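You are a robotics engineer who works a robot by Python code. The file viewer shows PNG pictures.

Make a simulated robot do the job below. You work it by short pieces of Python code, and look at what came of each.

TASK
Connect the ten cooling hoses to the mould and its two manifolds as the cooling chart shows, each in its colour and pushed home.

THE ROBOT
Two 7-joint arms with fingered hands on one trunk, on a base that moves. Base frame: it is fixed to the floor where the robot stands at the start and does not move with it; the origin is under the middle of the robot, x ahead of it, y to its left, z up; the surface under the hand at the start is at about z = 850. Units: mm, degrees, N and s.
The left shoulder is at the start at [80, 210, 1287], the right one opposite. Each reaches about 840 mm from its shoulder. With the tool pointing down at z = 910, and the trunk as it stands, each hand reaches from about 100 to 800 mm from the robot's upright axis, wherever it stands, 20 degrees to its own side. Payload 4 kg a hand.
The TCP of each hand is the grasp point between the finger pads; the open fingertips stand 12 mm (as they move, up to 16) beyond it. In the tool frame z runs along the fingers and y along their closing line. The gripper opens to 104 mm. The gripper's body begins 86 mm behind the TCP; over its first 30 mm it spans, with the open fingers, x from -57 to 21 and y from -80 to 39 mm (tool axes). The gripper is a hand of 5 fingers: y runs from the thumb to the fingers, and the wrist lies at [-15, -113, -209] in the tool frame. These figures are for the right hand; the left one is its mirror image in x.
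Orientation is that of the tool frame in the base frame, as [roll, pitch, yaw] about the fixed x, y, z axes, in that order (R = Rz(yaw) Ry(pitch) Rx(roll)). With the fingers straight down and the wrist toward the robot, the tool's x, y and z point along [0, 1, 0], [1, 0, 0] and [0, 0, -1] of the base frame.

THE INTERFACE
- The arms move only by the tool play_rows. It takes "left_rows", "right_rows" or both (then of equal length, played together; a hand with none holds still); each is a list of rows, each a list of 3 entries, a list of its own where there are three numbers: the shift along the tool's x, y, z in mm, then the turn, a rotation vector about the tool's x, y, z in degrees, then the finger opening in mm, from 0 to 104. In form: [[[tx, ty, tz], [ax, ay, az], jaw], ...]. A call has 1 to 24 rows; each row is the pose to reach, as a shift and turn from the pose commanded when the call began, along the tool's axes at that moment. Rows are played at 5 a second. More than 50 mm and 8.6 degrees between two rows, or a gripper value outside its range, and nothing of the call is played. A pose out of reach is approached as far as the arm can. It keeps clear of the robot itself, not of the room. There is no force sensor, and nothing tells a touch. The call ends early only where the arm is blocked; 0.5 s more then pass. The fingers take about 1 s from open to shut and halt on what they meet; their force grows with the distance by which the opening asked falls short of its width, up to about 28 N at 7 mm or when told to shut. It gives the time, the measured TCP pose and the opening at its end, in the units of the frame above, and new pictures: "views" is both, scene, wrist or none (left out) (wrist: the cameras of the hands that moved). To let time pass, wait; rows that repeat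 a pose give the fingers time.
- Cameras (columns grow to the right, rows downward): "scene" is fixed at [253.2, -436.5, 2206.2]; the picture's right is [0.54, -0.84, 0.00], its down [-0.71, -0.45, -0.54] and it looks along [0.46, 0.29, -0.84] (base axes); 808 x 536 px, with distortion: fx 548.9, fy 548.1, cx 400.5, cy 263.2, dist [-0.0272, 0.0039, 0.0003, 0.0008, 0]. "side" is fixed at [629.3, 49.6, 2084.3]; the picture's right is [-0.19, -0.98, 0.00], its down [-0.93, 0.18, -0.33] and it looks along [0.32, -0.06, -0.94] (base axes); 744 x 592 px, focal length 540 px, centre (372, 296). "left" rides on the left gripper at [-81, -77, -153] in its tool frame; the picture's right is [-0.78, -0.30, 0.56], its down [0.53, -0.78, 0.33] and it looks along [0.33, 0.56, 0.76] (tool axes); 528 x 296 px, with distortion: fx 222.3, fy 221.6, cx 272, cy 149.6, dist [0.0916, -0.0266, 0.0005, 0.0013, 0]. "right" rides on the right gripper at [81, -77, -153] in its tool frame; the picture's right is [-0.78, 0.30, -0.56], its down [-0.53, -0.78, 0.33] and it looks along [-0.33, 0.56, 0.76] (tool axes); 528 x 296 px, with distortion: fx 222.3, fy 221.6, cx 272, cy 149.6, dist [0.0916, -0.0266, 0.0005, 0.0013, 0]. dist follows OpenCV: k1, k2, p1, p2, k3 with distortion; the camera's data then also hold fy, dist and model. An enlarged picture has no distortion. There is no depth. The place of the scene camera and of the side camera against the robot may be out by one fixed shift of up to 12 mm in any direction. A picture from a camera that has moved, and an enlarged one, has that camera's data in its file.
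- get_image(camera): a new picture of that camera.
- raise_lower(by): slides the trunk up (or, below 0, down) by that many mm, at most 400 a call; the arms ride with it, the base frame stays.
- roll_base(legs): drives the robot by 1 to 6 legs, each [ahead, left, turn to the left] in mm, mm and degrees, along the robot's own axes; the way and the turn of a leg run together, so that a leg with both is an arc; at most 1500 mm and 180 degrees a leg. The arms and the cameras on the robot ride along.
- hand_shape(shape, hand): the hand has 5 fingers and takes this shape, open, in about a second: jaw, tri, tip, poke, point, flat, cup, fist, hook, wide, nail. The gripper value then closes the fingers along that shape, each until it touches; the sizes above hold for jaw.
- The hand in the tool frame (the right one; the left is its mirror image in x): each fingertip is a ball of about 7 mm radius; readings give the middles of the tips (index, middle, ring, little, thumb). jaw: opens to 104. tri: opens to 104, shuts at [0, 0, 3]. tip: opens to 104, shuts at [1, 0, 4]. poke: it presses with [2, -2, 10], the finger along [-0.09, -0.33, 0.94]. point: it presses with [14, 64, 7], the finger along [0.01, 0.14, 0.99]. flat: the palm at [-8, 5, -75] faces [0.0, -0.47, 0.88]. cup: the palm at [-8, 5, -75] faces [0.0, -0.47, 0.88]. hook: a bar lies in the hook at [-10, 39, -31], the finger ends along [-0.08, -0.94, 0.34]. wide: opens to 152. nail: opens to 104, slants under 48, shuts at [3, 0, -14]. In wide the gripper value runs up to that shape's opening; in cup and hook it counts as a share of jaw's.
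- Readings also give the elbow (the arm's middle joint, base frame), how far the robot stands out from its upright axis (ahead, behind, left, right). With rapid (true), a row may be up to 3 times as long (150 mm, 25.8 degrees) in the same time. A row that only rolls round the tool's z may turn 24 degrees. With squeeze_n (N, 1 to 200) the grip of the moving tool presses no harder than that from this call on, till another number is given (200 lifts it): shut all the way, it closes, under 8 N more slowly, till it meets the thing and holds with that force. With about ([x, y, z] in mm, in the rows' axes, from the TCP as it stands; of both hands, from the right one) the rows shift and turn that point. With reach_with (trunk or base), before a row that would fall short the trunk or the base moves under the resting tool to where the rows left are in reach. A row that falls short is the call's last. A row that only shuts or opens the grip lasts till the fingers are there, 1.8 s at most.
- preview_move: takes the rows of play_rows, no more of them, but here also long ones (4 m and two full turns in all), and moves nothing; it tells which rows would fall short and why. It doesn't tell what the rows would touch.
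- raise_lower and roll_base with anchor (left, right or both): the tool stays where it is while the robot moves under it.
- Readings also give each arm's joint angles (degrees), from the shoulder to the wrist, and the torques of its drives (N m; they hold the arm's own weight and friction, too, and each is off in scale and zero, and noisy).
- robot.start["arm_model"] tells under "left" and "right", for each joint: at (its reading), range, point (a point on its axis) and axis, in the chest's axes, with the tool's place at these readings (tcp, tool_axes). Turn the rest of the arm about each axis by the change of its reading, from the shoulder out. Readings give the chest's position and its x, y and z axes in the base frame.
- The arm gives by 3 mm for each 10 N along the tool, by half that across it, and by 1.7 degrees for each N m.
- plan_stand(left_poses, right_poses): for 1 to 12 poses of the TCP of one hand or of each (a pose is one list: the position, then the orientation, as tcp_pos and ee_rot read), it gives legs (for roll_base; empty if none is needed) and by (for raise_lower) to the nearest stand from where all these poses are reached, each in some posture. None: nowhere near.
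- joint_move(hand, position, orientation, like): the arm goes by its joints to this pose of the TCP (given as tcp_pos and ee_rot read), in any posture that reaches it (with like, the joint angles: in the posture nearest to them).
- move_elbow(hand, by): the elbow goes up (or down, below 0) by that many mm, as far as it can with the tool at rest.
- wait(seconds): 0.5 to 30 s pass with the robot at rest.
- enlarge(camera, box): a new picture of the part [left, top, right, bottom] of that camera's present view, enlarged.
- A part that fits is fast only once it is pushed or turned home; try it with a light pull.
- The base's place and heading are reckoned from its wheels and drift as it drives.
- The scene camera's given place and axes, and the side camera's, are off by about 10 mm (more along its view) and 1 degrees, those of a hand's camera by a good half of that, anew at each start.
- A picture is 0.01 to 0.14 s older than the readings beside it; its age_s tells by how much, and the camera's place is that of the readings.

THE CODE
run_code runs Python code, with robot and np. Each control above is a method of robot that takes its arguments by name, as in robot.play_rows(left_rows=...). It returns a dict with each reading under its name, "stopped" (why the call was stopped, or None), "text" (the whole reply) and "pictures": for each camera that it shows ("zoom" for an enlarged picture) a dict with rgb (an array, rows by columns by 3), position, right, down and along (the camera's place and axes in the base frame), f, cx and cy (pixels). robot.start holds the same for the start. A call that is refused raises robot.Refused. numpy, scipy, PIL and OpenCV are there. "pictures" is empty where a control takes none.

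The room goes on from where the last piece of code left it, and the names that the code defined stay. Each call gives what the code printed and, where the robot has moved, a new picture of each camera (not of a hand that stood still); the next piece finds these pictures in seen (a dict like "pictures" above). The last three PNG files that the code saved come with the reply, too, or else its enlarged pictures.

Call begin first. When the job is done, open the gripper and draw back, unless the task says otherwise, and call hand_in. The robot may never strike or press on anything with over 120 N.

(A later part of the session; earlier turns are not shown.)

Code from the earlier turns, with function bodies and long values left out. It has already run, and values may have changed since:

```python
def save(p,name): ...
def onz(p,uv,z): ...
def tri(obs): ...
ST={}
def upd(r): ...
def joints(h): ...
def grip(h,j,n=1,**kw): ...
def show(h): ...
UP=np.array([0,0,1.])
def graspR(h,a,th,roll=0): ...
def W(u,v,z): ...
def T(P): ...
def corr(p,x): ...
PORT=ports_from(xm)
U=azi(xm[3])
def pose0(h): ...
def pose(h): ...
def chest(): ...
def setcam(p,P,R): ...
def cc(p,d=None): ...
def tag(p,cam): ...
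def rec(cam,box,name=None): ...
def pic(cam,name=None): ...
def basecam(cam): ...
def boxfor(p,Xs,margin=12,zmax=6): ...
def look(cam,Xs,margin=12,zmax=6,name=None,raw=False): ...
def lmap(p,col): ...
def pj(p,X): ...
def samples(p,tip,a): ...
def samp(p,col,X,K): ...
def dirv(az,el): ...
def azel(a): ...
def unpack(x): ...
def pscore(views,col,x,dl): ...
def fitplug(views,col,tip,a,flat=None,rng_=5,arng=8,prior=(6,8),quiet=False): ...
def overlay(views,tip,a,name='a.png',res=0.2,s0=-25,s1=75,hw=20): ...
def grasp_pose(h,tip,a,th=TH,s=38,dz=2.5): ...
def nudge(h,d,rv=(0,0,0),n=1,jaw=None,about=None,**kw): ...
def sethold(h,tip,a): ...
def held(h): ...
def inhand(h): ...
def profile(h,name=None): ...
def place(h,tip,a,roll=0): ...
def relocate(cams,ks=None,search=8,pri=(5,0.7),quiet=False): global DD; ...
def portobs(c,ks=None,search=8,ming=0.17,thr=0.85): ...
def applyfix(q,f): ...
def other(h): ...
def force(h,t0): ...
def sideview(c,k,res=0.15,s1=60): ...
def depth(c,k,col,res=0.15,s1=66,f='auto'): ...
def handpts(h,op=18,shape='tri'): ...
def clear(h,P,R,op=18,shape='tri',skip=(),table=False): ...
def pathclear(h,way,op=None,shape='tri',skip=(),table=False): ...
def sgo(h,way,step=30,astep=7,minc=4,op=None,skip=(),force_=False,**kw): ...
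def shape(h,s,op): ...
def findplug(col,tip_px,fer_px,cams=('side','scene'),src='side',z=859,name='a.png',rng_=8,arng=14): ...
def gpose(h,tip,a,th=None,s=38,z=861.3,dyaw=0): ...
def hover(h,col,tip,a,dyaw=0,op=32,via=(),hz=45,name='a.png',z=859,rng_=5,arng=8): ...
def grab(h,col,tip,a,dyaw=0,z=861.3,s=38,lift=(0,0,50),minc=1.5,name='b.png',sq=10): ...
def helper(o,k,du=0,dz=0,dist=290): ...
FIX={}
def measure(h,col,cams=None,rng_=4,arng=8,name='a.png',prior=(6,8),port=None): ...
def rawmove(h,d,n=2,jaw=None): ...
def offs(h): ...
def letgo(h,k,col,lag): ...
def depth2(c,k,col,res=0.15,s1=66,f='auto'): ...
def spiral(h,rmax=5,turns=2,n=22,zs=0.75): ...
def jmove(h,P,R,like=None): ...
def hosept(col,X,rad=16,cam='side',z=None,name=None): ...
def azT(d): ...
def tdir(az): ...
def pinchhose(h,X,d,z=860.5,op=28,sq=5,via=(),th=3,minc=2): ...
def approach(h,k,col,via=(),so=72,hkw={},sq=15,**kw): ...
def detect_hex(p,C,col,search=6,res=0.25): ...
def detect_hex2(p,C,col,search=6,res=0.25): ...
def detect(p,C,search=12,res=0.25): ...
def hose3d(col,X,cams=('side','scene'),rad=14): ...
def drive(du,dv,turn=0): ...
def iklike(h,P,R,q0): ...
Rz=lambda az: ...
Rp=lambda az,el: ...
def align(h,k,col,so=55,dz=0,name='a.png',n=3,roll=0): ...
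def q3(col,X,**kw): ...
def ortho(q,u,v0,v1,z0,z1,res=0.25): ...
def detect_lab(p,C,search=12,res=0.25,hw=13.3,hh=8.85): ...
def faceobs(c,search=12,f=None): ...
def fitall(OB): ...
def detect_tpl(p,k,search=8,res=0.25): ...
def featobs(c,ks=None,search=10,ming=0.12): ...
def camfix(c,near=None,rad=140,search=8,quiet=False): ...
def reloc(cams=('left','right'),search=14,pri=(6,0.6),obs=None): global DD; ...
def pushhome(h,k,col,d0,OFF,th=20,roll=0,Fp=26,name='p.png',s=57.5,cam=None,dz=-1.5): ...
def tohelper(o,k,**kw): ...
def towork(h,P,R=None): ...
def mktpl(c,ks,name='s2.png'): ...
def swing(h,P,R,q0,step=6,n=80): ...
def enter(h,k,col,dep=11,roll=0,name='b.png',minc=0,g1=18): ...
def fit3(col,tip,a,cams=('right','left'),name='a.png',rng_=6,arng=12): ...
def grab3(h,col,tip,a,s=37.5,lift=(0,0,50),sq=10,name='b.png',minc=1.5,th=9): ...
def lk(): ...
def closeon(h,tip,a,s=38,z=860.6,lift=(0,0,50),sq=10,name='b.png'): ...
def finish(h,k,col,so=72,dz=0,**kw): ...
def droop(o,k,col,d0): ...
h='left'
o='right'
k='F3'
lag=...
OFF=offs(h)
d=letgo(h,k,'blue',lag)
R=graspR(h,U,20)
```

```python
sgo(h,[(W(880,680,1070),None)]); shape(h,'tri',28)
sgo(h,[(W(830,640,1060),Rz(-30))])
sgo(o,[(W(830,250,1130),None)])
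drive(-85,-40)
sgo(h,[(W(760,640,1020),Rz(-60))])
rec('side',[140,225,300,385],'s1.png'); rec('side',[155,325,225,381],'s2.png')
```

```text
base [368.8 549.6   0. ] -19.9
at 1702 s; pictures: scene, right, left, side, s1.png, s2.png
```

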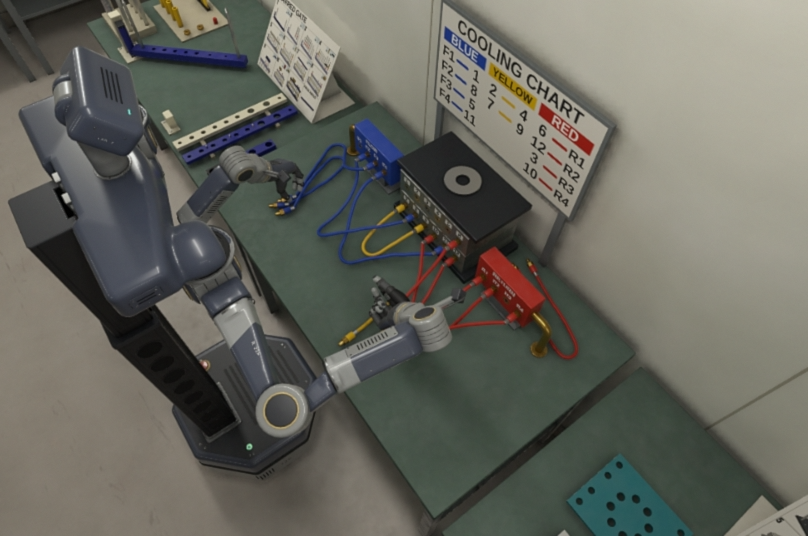

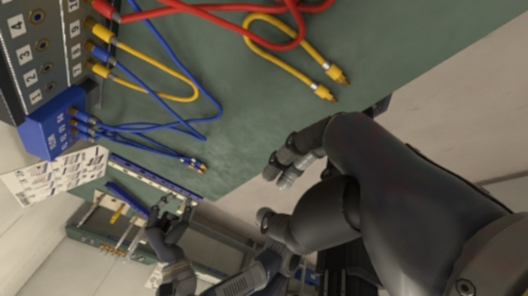

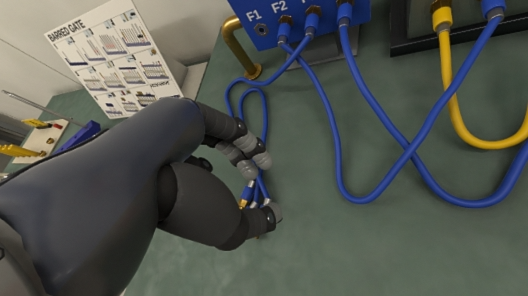

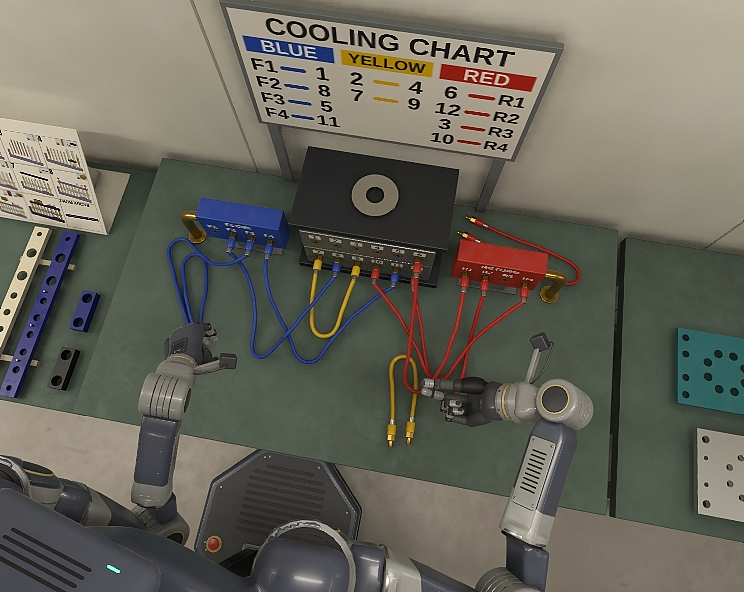

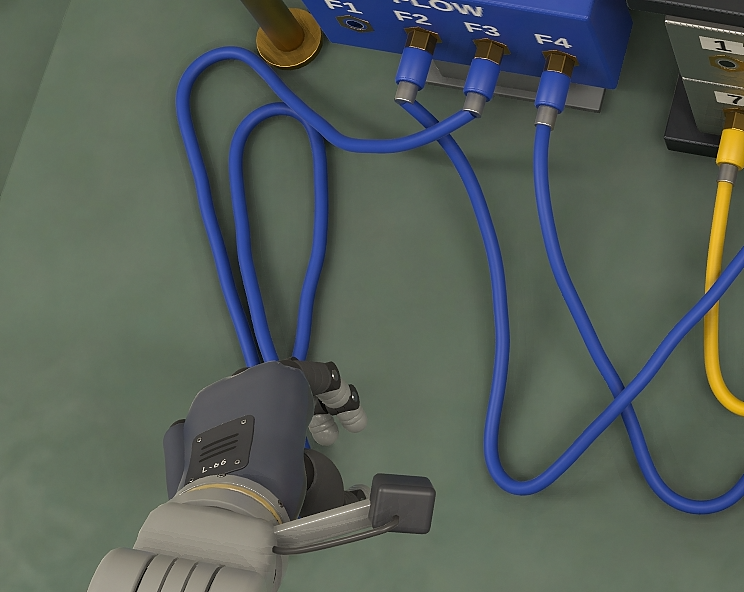

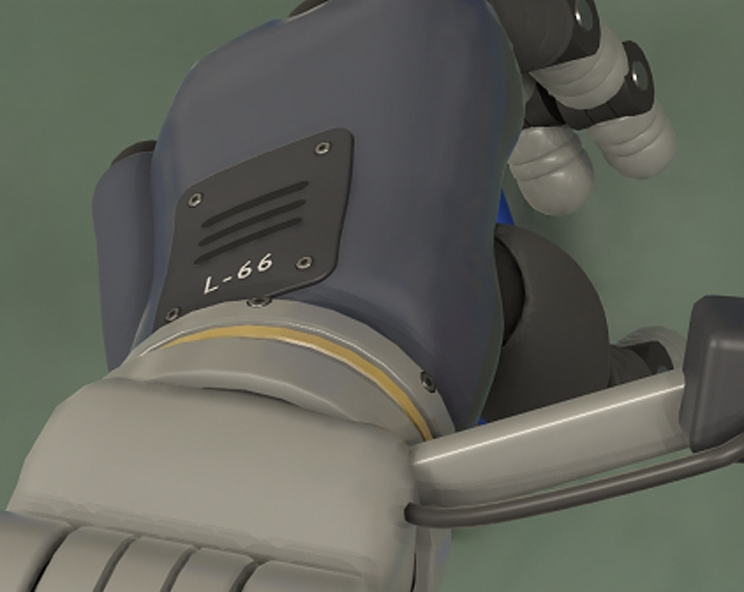

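```python
sgo(h,[(W(770,740,1000),Rz(-120)),(W(800,850,980),Rz(-175))]); show(h)
reloc()
save(look(h,[W(720,770,859),W(830,770,859),W(770,720,859),W(770,830,859)],margin=6),'s1.png'); rec('side',[155,325,225,381],'s2.png')
```

```text
left [1054.1  502.7  978.7] [-180.     9.2  -14.7] w 27.5 q [  51.5   43.7  -39.2   74.    67.8 -115.8  -77.7] elb [836.7, 665.4, 1073.0]
DD [  5.2 -16.2] -1.73 n 30 res med 0.13 max 0.38
at 1706 s; pictures: scene, left, side, s1.png, s2.png
```

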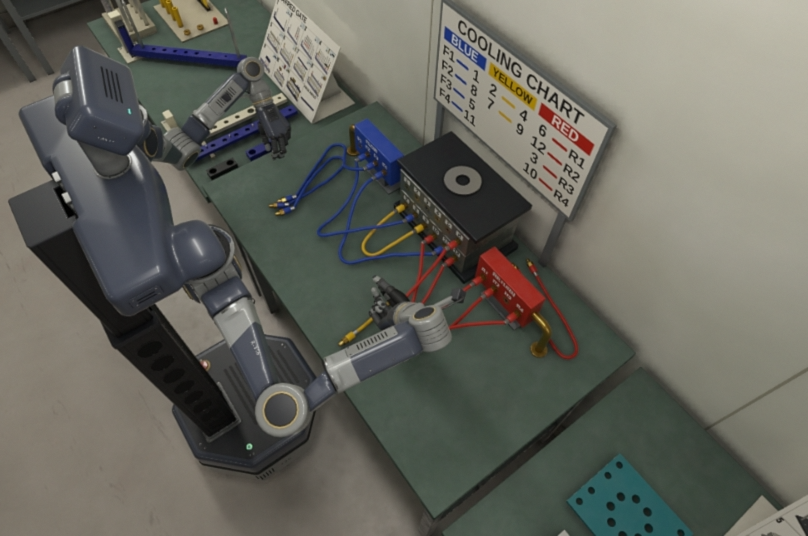

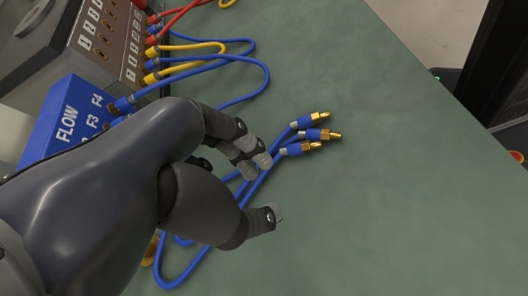

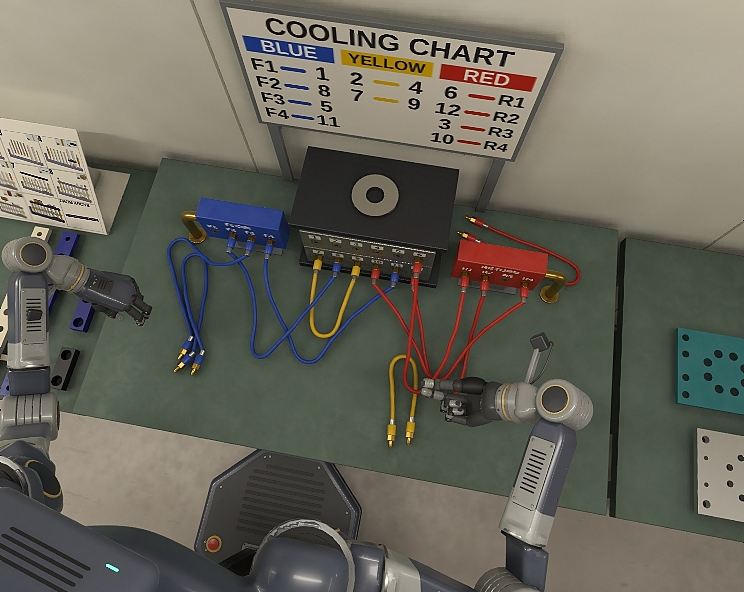

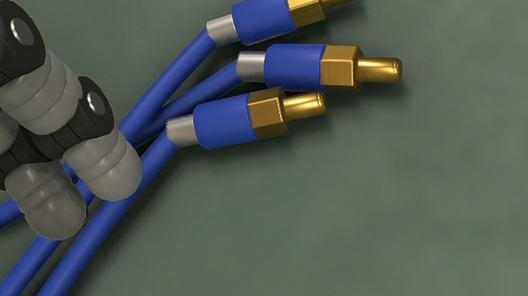

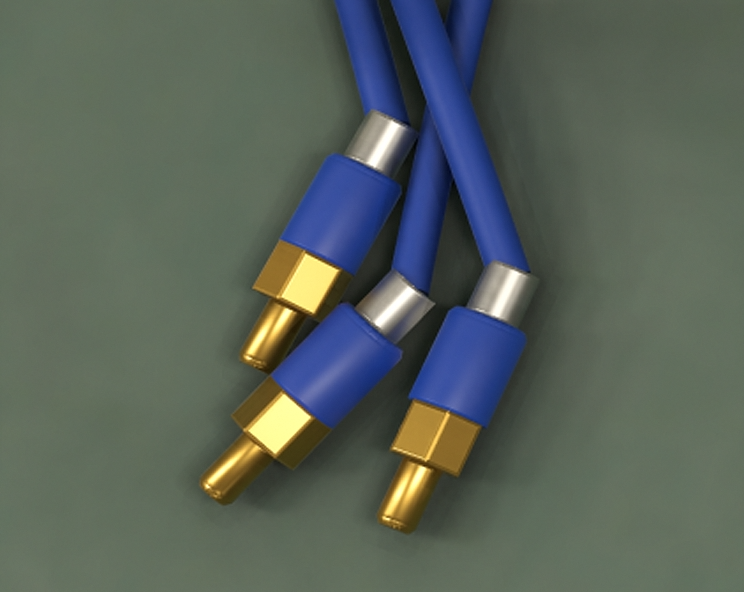

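```python
b=basecam('side')
q=rec('side',[150,235,240,307],'s1.png'); q=cc(q)
for px in((171,263),(174,275),(178,288)):
    X=onz(b,px,856)
    try:
        Xi,di=q3('blue',X,rad=9); print(px,T(Xi),round(azT(di)))
    except Exception as e: print(px,e)
for px in((183,268),(184,281)):
    Xi,di=q3('blue',onz(b,px,856),rad=9); print('B4',px,T(Xi),round(azT(di)))
```

```text
(171, 263) [979.3 860.  853.8] -148
(174, 275) [950.5 842.7 854.3] -152
(178, 288) [918.9 824.6 854.8] -148
B4 (183, 268) [972.4 826.6 853.7] -165
B4 (184, 281) [940.1 813.4 856.1] -155
at 1706 s; pictures: s1.png
```

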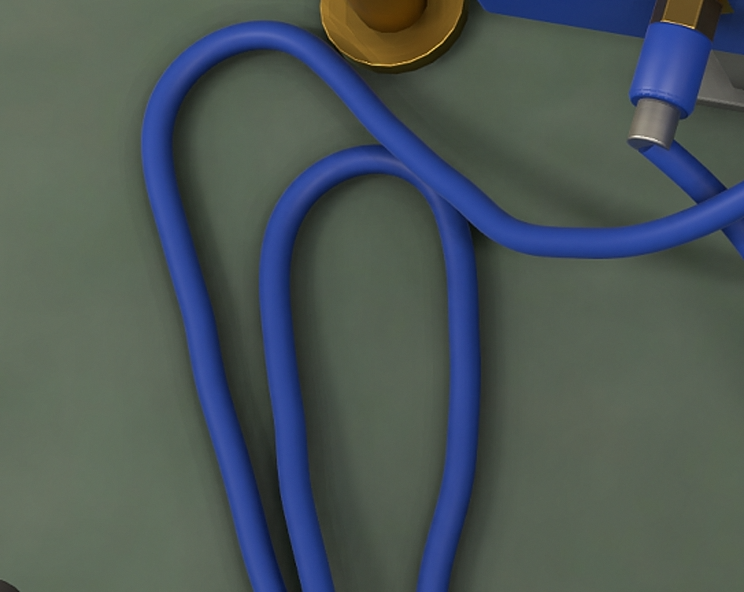

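```python
X,dd=q3('blue',W(958,847,854.5),rad=9); dd=tdir(-151); print(T(X))
X=X+tdir(119)*1.0
pinchhose(h,X,dd,z=859.3,op=17,sq=7,via=[(W(930,850,950),graspR(h,dd,3))])
nudge(h,W(-4,8,25),n=5); print(ST['left_gripper_width'],[ST['left_fingertips'][i] for i in(0,1,4)])
p=pose(h)[0]; save(look(h,[p+W(50,0,0),p-W(50,0,0)],margin=20),'s1.png')
```

```text
[957.9 846.9 853.8]
  hose width 0.1 [[-9.5, 8.5, 4.6], [8.8, 9.7, 5.9], [0.4, -8.8, 5.2]] [958.5 847.5 865. ]
0.1 [[-9.5, 8.5, 4.6], [8.8, 9.7, 5.9], [0.4, -8.8, 5.2]]
at 1714 s; pictures: scene, left, side, s1.png
```

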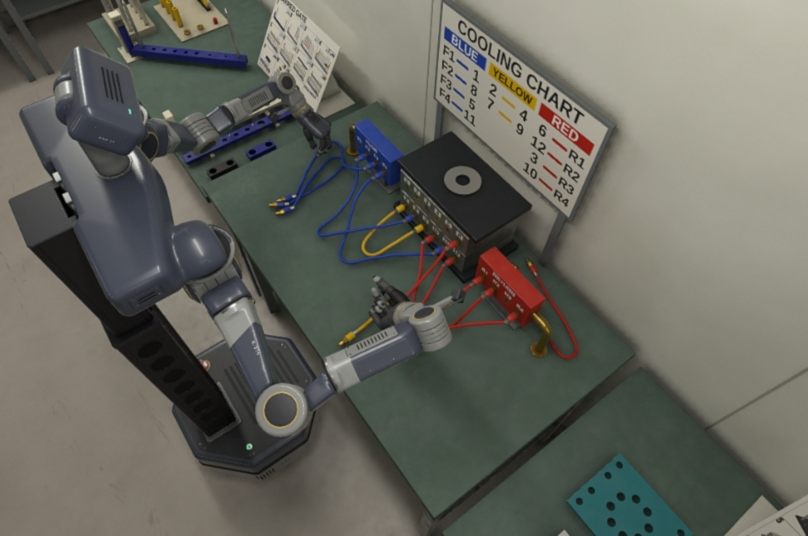

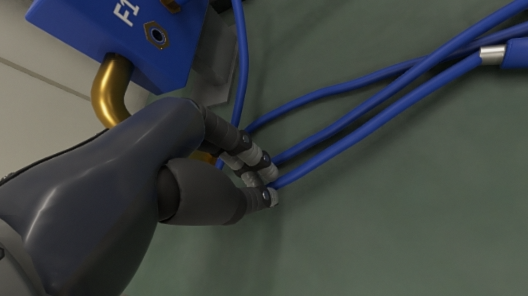

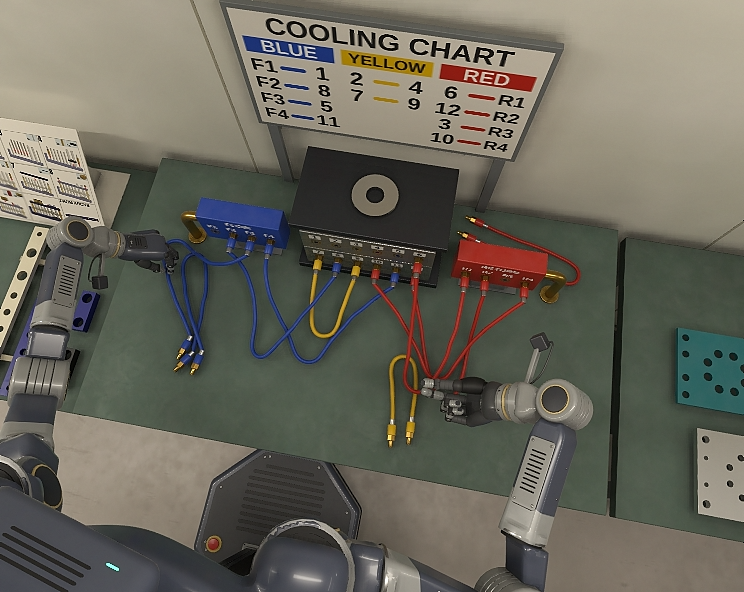

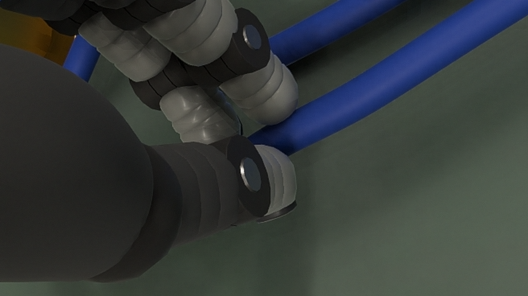

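```python
R=pose(h)[1]
sgo(h,[(W(925,860,935),R),(W(880,855,985),R)],step=8)
print(ST['left_gripper_width'],[ST['left_fingertips'][i] for i in(0,1,4)])
```

```text
0.1 [[-9.5, 8.5, 4.6], [8.8, 9.7, 5.9], [0.4, -8.8, 5.2]]
at 1717 s; pictures: scene, left, side
```

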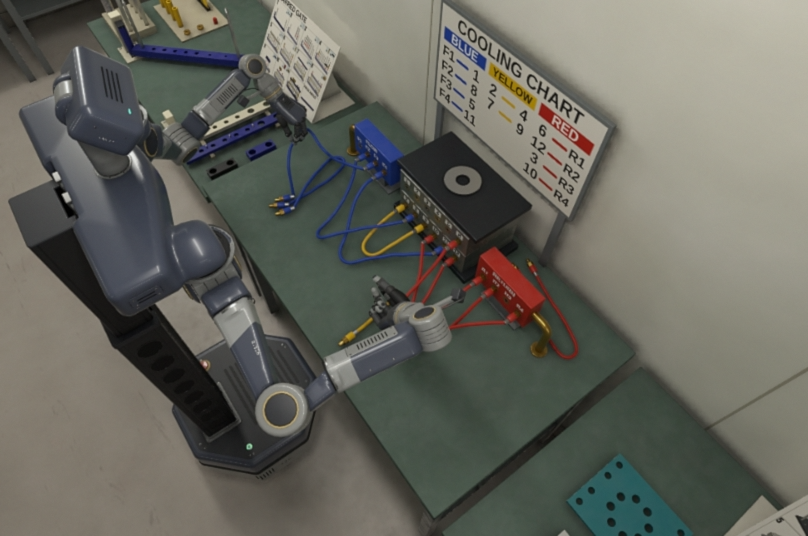

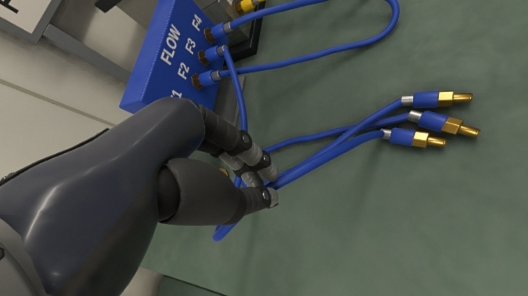

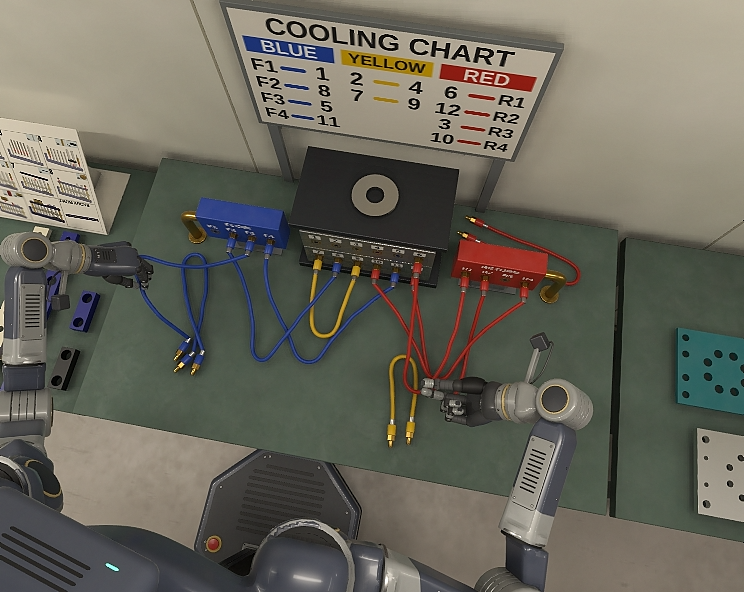

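```python
Rg=lambda az:graspR(h,tdir(az),3)
sgo(o,[(W(760,100,1130),None)])
sgo(h,[(W(835,830,1060),R),(W(810,800,1095),Rg(-140))],step=8)
print([ST['left_fingertips'][i] for i in(0,1,4)])
```

```text
[[-7.7, 2.7, 2.6], [9.5, 9.6, 5.3], [0.3, -6.7, 4.0]]
at 1724 s; pictures: scene, right, left, side
```

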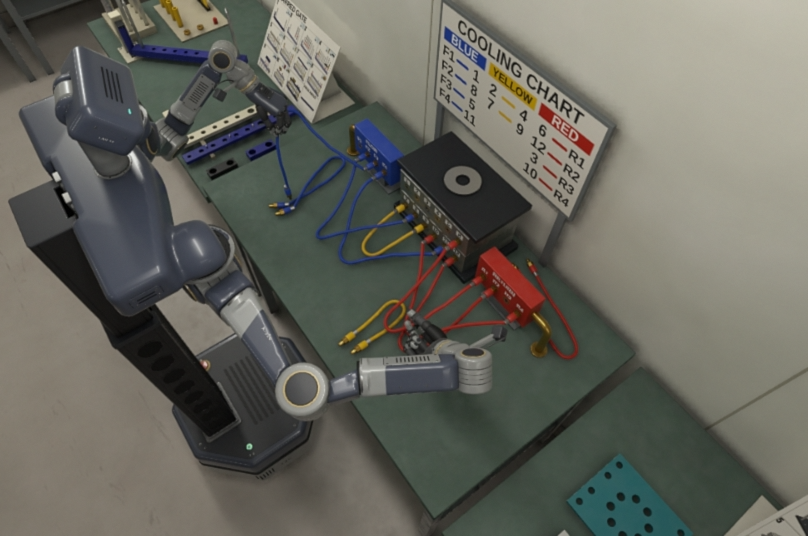

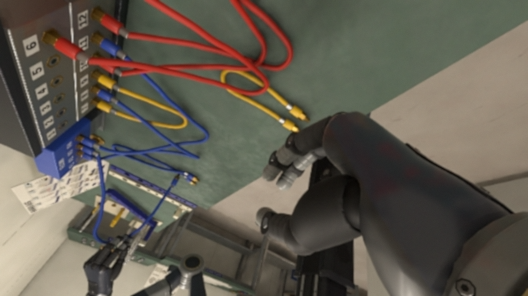

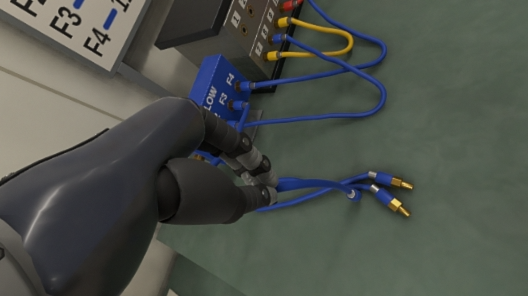

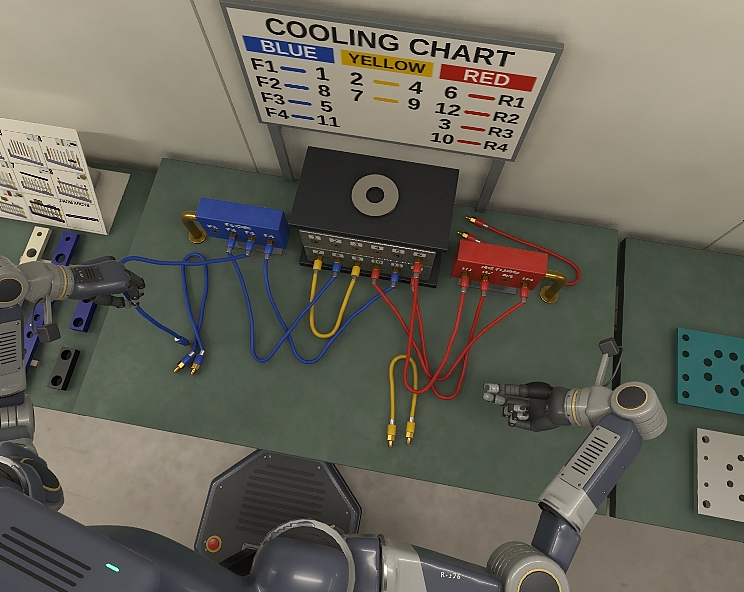

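```python
sgo(h,[(W(805,790,1130),Rg(-135)),(W(770,660,1125),Rg(-110)),(W(745,500,1110),Rg(-90))],step=12)
upd(robot.wait(seconds=0.6))
print([ST['left_fingertips'][i] for i in(0,1,4)]); show(h)
```

```text
[[-7.7, 2.7, 2.6], [8.0, 11.2, 4.9], [0.3, -6.7, 4.0]]
left [ 876.2  194.6 1112.4] [179.9   3.2  70.6] w 0.1 q [   4.    86.5  -82.   113.4   52.4 -106.3  102.3] elb [971.4, 485.0, 1275.8]
at 1735 s; pictures: scene, left, side
```

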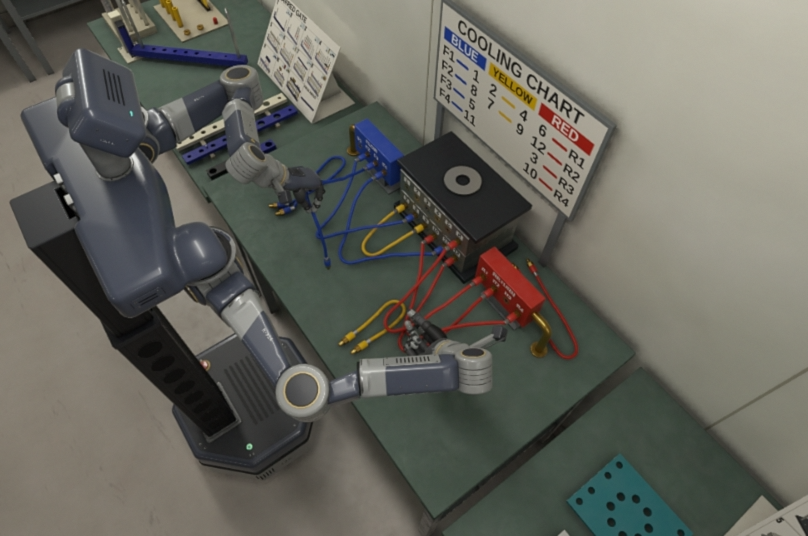

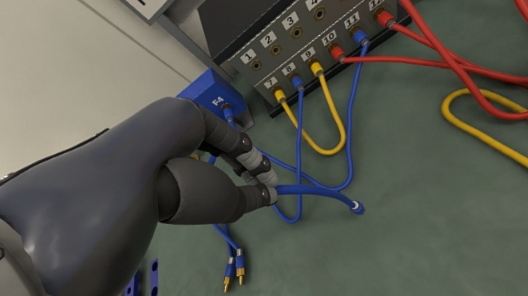

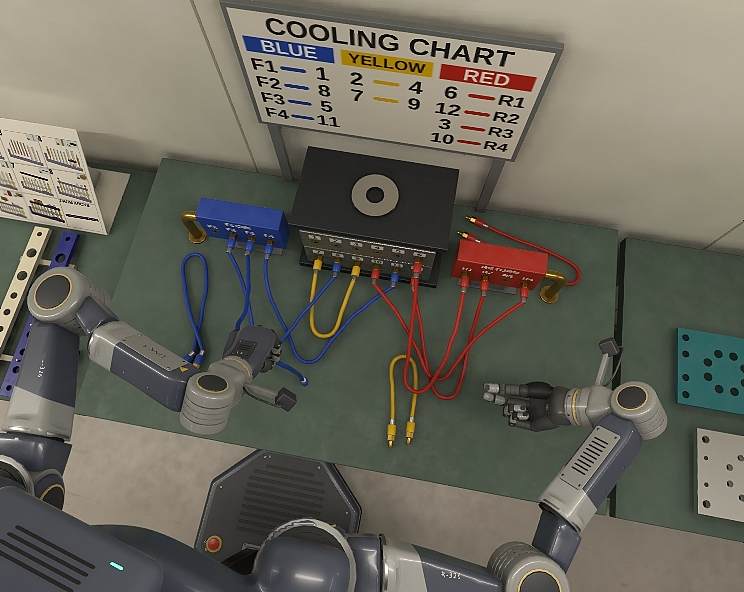

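```python
X,e=tri([(basecam('side'),(305,381)),(basecam('scene'),(327,259)),(basecam('left'),(356,205))]); print(T(X),e)
p1,R1=pose(h); t=T(X); dz=t[2]-61.5-850; sh=W(785-t[0],352-t[1],0); print(dz,T(sh))
d_=tdir(-75)
p2=p1+sh-UP*(dz-5)
way=[(p1+sh,R1),(p2,R1),(p2-UP*10,R1),(p2-UP*22-d_*35,Rg(-80)),(p2-UP*70-d_*90,Rg(-78)),(p2-UP*130-d_*135,Rg(-78))]
sgo(h,way,step=10); print(T(pose(h)[0]))
```

```text
[745.  459.7 924.9] [1.2924224064325522, 0.2995139898855908, 1.2009646492437904]
13.371908326243783 [  40.  -107.7    0. ]
[750.  522.3 973.6]
at 1745 s; pictures: scene, left, side
```

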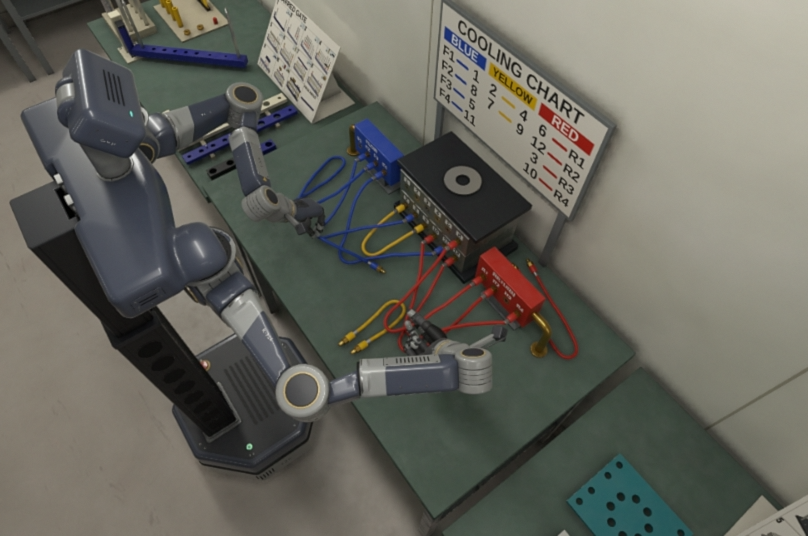

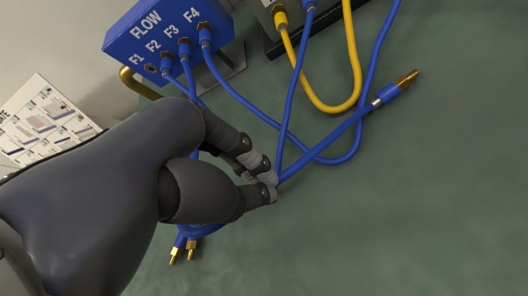

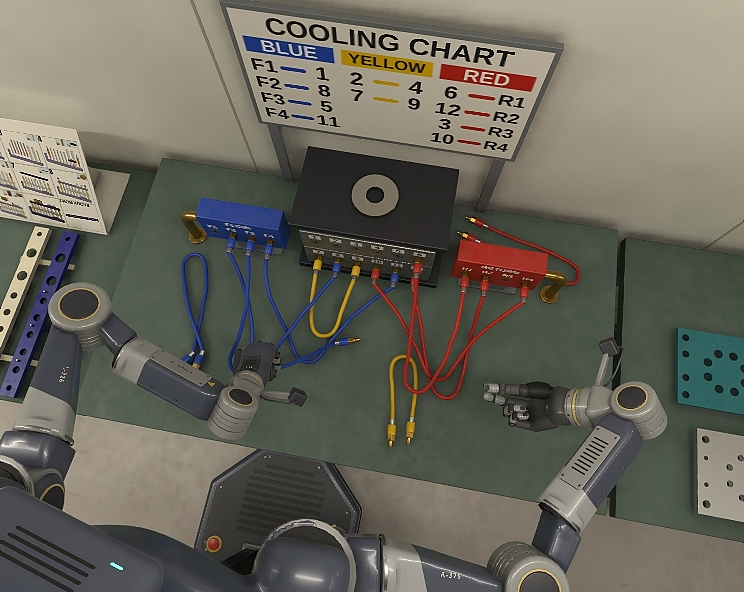

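```python
sgo(h,[(W(748,528,920),Rg(-72)),(W(748,528,878),Rg(-68))],step=8); grip(h,26,2); nudge(h,W(0,0,70),n=5)
upd(robot.move_elbow(hand=h,by=-300)); show(h)
sgo(h,[(W(760,480,980),Rz(-60))]); upd(robot.move_elbow(hand=h,by=-150)); show(h)
rec('side',[270,290,400,393],'s1.png')
```

```text
left [889.6 220.5 948.4] [179.7   2.7  92.3] w 26.8 q [ -19.    17.6  -41.2  103.6  -26.2 -106.7   72.9] elb [747.7, 513.0, 1003.0]
left [883.3 172.7 978.4] [179.9   9.1 100.3] w 26.5 q [ -36.    25.6  -27.3   97.6  -27.9 -110.8   82.8] elb [750.2, 461.7, 1015.3]
at 1754 s; pictures: scene, left, side, s1.png
```

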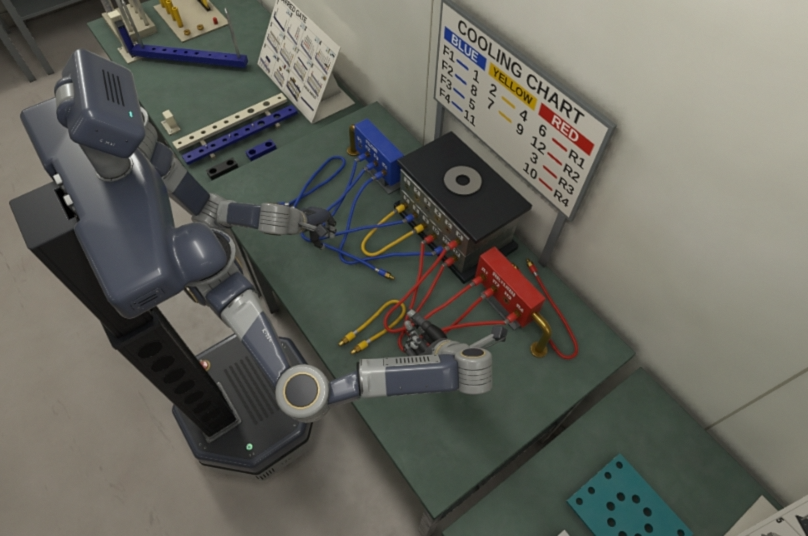

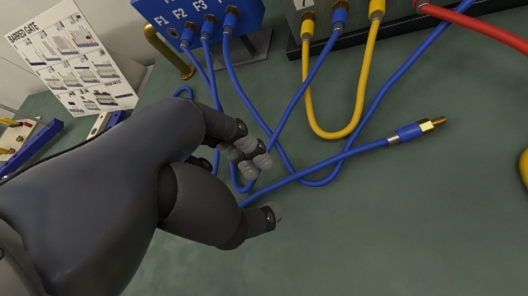

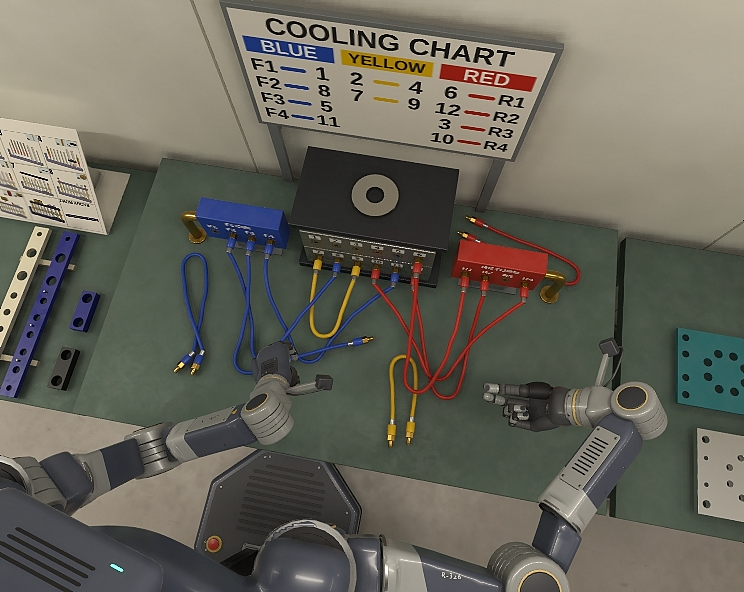

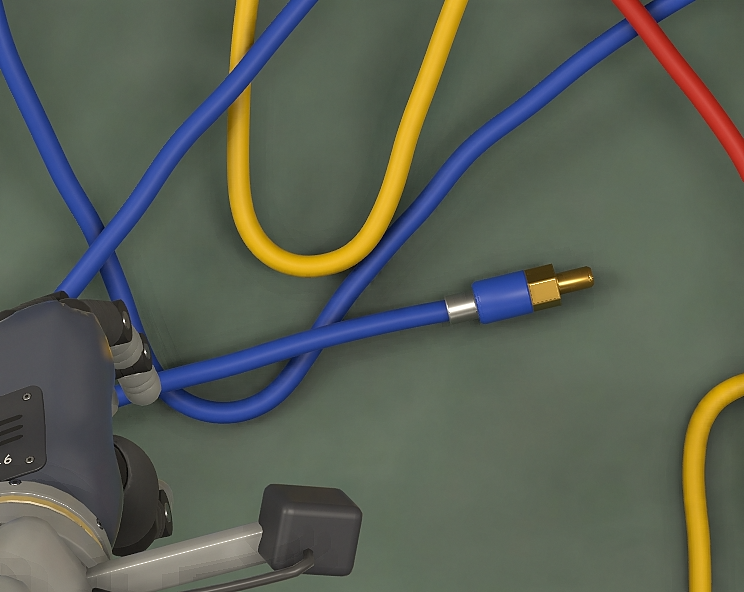

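```python
k=5
sgo(h,[(W(750,620,1000),Rz(-60))]); sgo(o,[(W(760,300,1130),None)])
drive(80,-275)
sgo(o,[helper(o,k,dz=105,dist=285)])
reloc()
tipB,aB=findplug('blue',(373.7,338),(350,344),cams=('side','scene'))
tipB,aB=hover(h,'blue',tipB,aB,op=30); show(h)
t3,a3=fit3('blue',tipB,aB,cams=('left','right','scene'),rng_=3,arng=6); print('mid',T(t3-a3*38))
```

```text
base [446.9 272.9   0. ] -19.8
DD [  4.7 -16.3] -2.03 n 29 res med 0.22 max 0.71
plug tip [882.3 334.4 855.7] az -62.9 el -6.3 sd [0.1 0.1 0.1 0.5 1. ] [('side', 24, 0.14), ('scene', 59, 0.07)]
plug tip [880.4 332.8 859. ] az -66.0 el 0.0 sd [0.1 0.1 0.1 0.3 0.3] [('left', 54, 0.16)]
left [939.   31.3 904.1] [179.7   8.9  97.8] w 29.6 q [-14.   -2.4 -16.2 110.3 -27.5 -80.3  58.4] elb [635.1, 286.8, 998.5]
plug tip [883.  335.2 853.9] az -64.3 el -3.7 sd [0.2 0.2 0.3 0.7 1.5] [('left', 55, 0.19), ('right', 23, 0.29), ('scene', 50, 0.15)]
mid [866.6 369.4 856.4]
at 1763 s; pictures: scene, right, left, side, a.png
```

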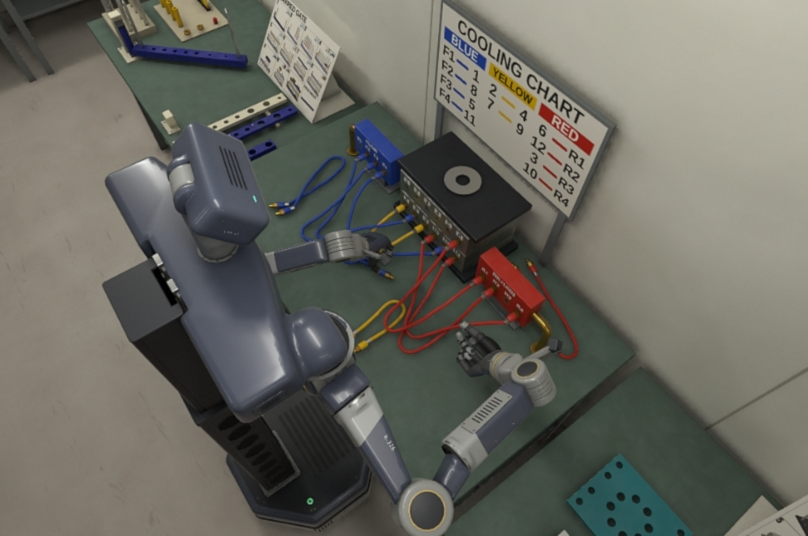

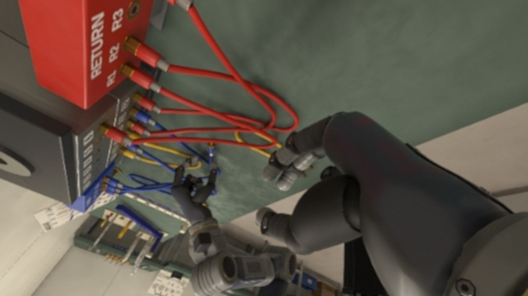

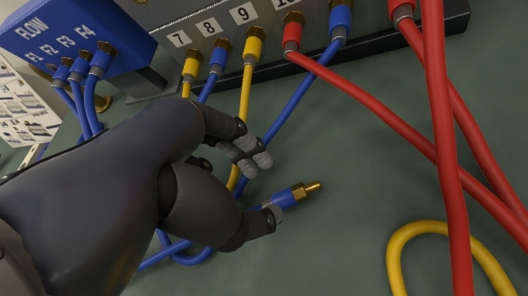

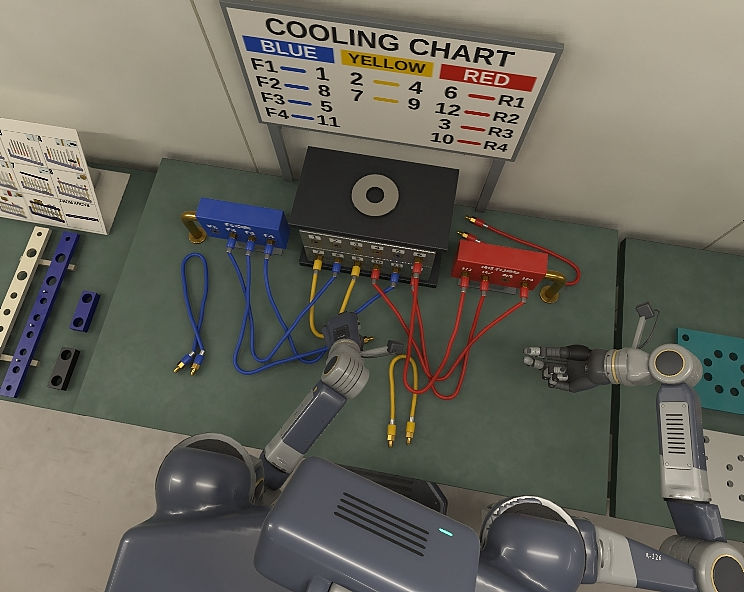

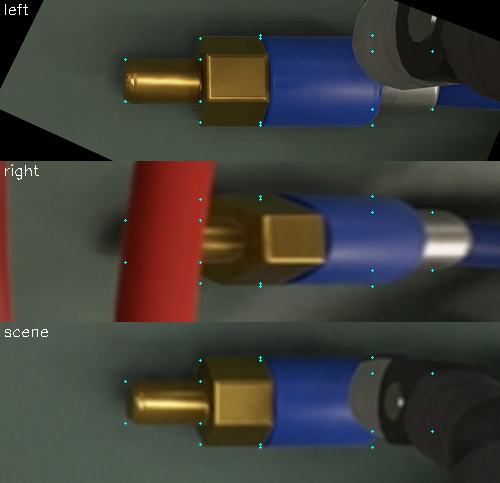

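```python
ok=grab(h,'blue',tipB+tdir(25)*0.7,aB,z=860.9,s=37.5,lift=(0,0,55),sq=11); print(ok)
if ok:
    FIX.clear(); grip(h,0,2,squeeze_n=14)
    sgo(h,[(W(870,350,975),Rz(-45)),(W(890,320,1000),Rz(-15)),place(h,PORT[k]-U*90+UP*5,U)],step=14,astep=6); show(h)
    if joints(h)[5]<-110: upd(robot.move_elbow(hand=h,by=50)); show(h)
    measure(h,'blue',port=k,arng=10)
```

```text
at [865.5 369.1 863. ] err [ 0.  -1.2 -2.1]
  width 13.4 13.3 [[-9.1, 12.9, 3.8], [9.0, 14.0, 3.8], [0.8, -15.1, 3.1]]
True
left [ 961.   -44.6 1004.2] [-179.9    9.2  161.2] w 12.6 q [ -61.7   46.3   35.5   74.5  -68.4 -115.5  101. ] elb [680.7, 61.8, 1079.5]
left [ 960.5  -44.8 1003.9] [-179.8    9.1  161. ] w 11.9 q [ -74.2   57.6   63.1   74.7  -89.1 -100.7   97.6] elb [625.6, 17.8, 1127.7]
  fix left [ 0.4 -0.2  0.1] [-0.03, -0.13, 0.03] p2 p3 l3 l4 p5 l5 l6 l9 l10 l11 res 0.10
  fix right [ 1.2 -0.2 -0.6] [-0.03, 0.02, 0.23] l2 p3 l3 p4 l4 l5 l6 l11 l12 res 0.10
plug tip [950.5 303.3 999.1] az -5.6 el 3.9 sd [0.1 0.2 0.3 0.5 0.7] [('left', 44, 0.14), ('right', 34, 0.1)]
   sleeve mid in tool [-0.2  0.7  7.5] tilt 5.2 yaw -5.8 w 11.9
   tip-port [-89.   -4.1   4.7]
at 1775 s; pictures: scene, left, side, b.png, a.png
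```

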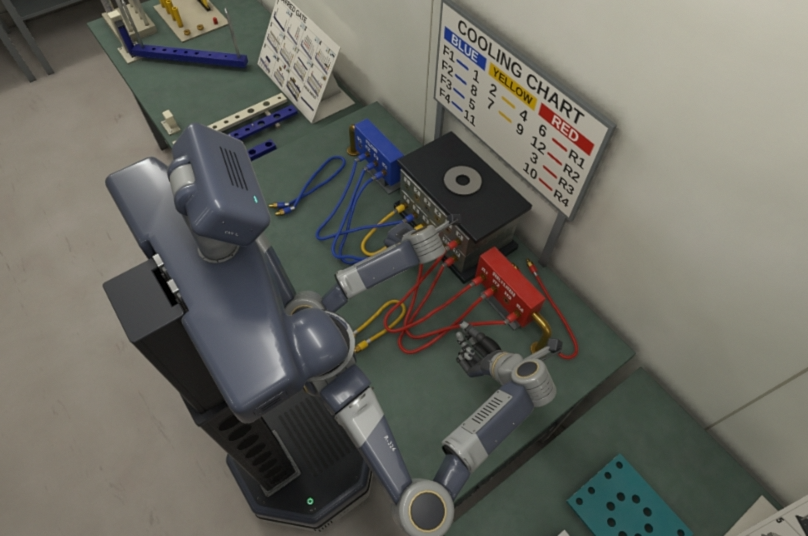

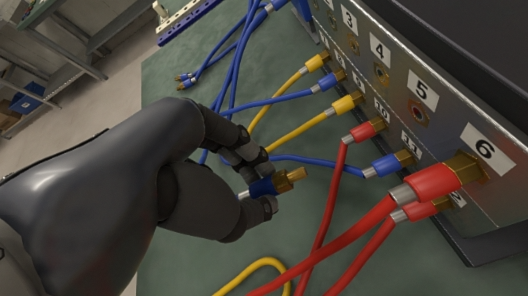

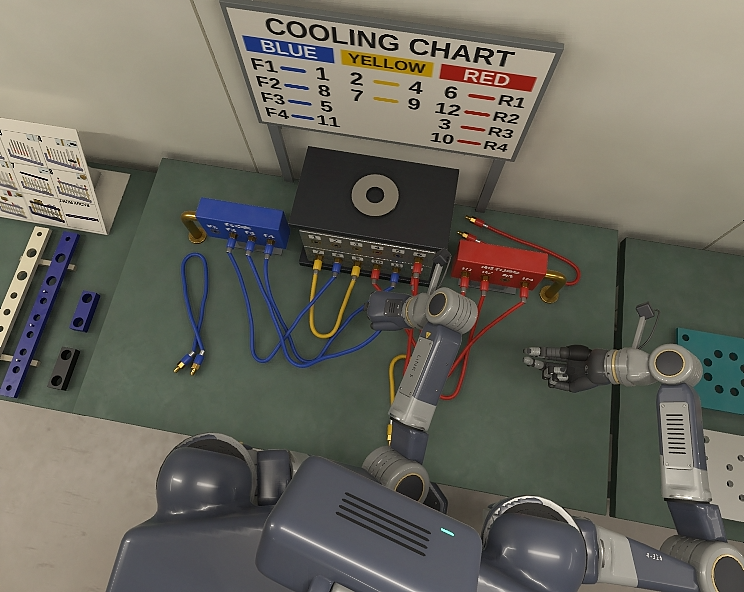

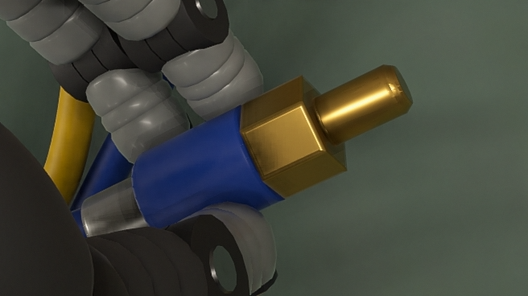

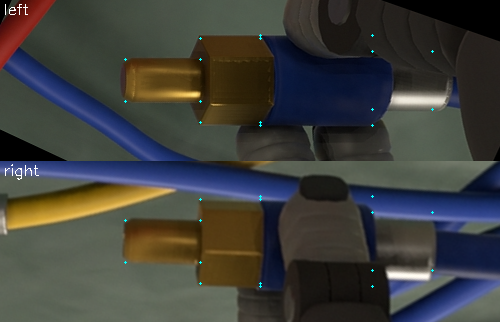

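```python
print(align(h,k,'blue',so=80,n=2))
```

```text
fix left [ 0.9 -0.6  0.4] [-0.07, -0.07, 0.05] l4 p5 l5 l6 l9 l10 l11 res 0.05
  fix right [ 1.1 -0.5 -0.7] [0.0, -0.0, 0.16] l2 l3 p4 l4 l5 l6 l11 l12 res 0.11
plug tip [960.  307.2 995.4] az -1.8 el 3.6 sd [0.1 0.1 0.2 0.4 0.5] [('left', 46, 0.1), ('right', 13, 0.19)]
   sleeve mid in tool [0.8 1.  8.6] tilt 1.8 yaw -7.5 w 11.8
   tip-port [-79.5  -0.3   1. ]
  fix left [ 1.1 -0.8  0.4] [-0.04, -0.03, 0.11] l4 p5 l5 l6 res 0.07
  fix right [ 1.  -0.4 -0.7] [-0.04, 0.02, 0.13] l2 p3 l3 p4 l4 l5 l6 l11 l12 res 0.10
plug tip [960.1 310.  993.9] az 3.7 el -4.6 sd [0.1 0.1 0.2 0.4 0.6] [('left', 43, 0.12), ('right', 25, 0.1)]
   sleeve mid in tool [-0.4 -0.6  7.2] tilt 6.3 yaw -3.6 w 11.7
   tip-port [-79.4   2.6  -0.5]
False
at 1776 s; pictures: scene, left, side, a.png
```

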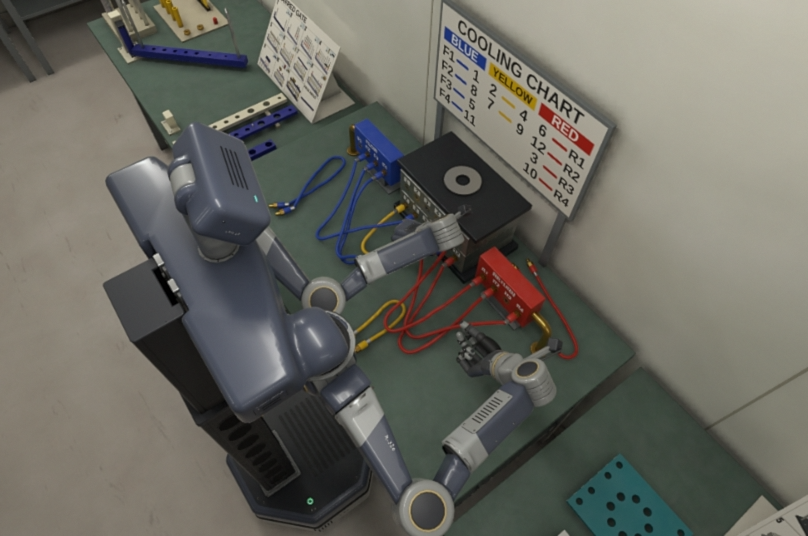

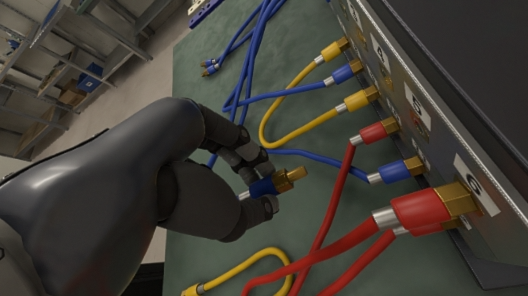

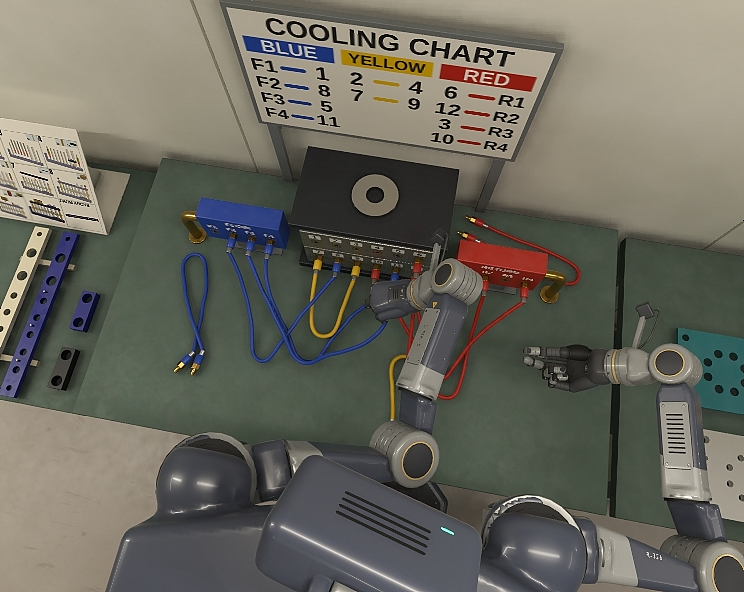

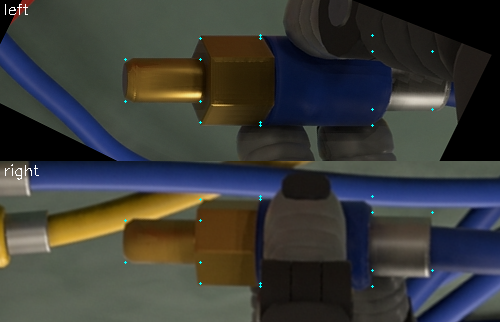

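```python
if align(h,k,'blue',so=80,n=2):
    d,lag=enter(h,k,'blue'); print(d,lag)
```

```text
fix left [ 0.6 -0.4  0.1] [-0.03, -0.21, 0.07] p2 l4 p5 l5 l6 l9 l10 l11 res 0.09
  fix right [ 0.8 -0.2 -0.6] [-0.05, 0.01, 0.12] l2 p3 l3 p4 l4 p5 l5 l6 l11 l12 res 0.11
plug tip [959.5 307.1 993.7] az 0.7 el -0.1 sd [0.1 0.1 0.2 0.4 0.6] [('left', 43, 0.11), ('right', 20, 0.07)]
   sleeve mid in tool [-1.1  0.2  7.4] tilt 6.3 yaw -3.3 w 11.7
   tip-port [-79.9  -0.4  -0.7]
  clear (10.1, 6)
plug tip [1021.7  306.7  995.1] az -0.3 el -0.6 sd [0.1 0.1 0.2 0.4 0.5] [('left', 40, 0.06), ('right', 29, 0.21)]
  at gap: err [ 0.2 -0.7  0.7] read-pred [ 0.2 -0.1 -0.1] nf 10
  gap 3.0 dz 0.7
  tap 0 depth 4.0 [ 0.9 -1.9  1.8]
  enter [(10.0, 7.6, 4, -3, 2), (13.0, 10.2, 7, -3, 2), (15.0, 12.0, 5, -3, 2), (17.0, 13.2, 7, -3, 3), (19.0, 15.2, 9, -4, 3)] depth 10.3
10.299999999999883 3.814461816572651
at 1785 s; pictures: scene, left, side, a.png, b.png
```

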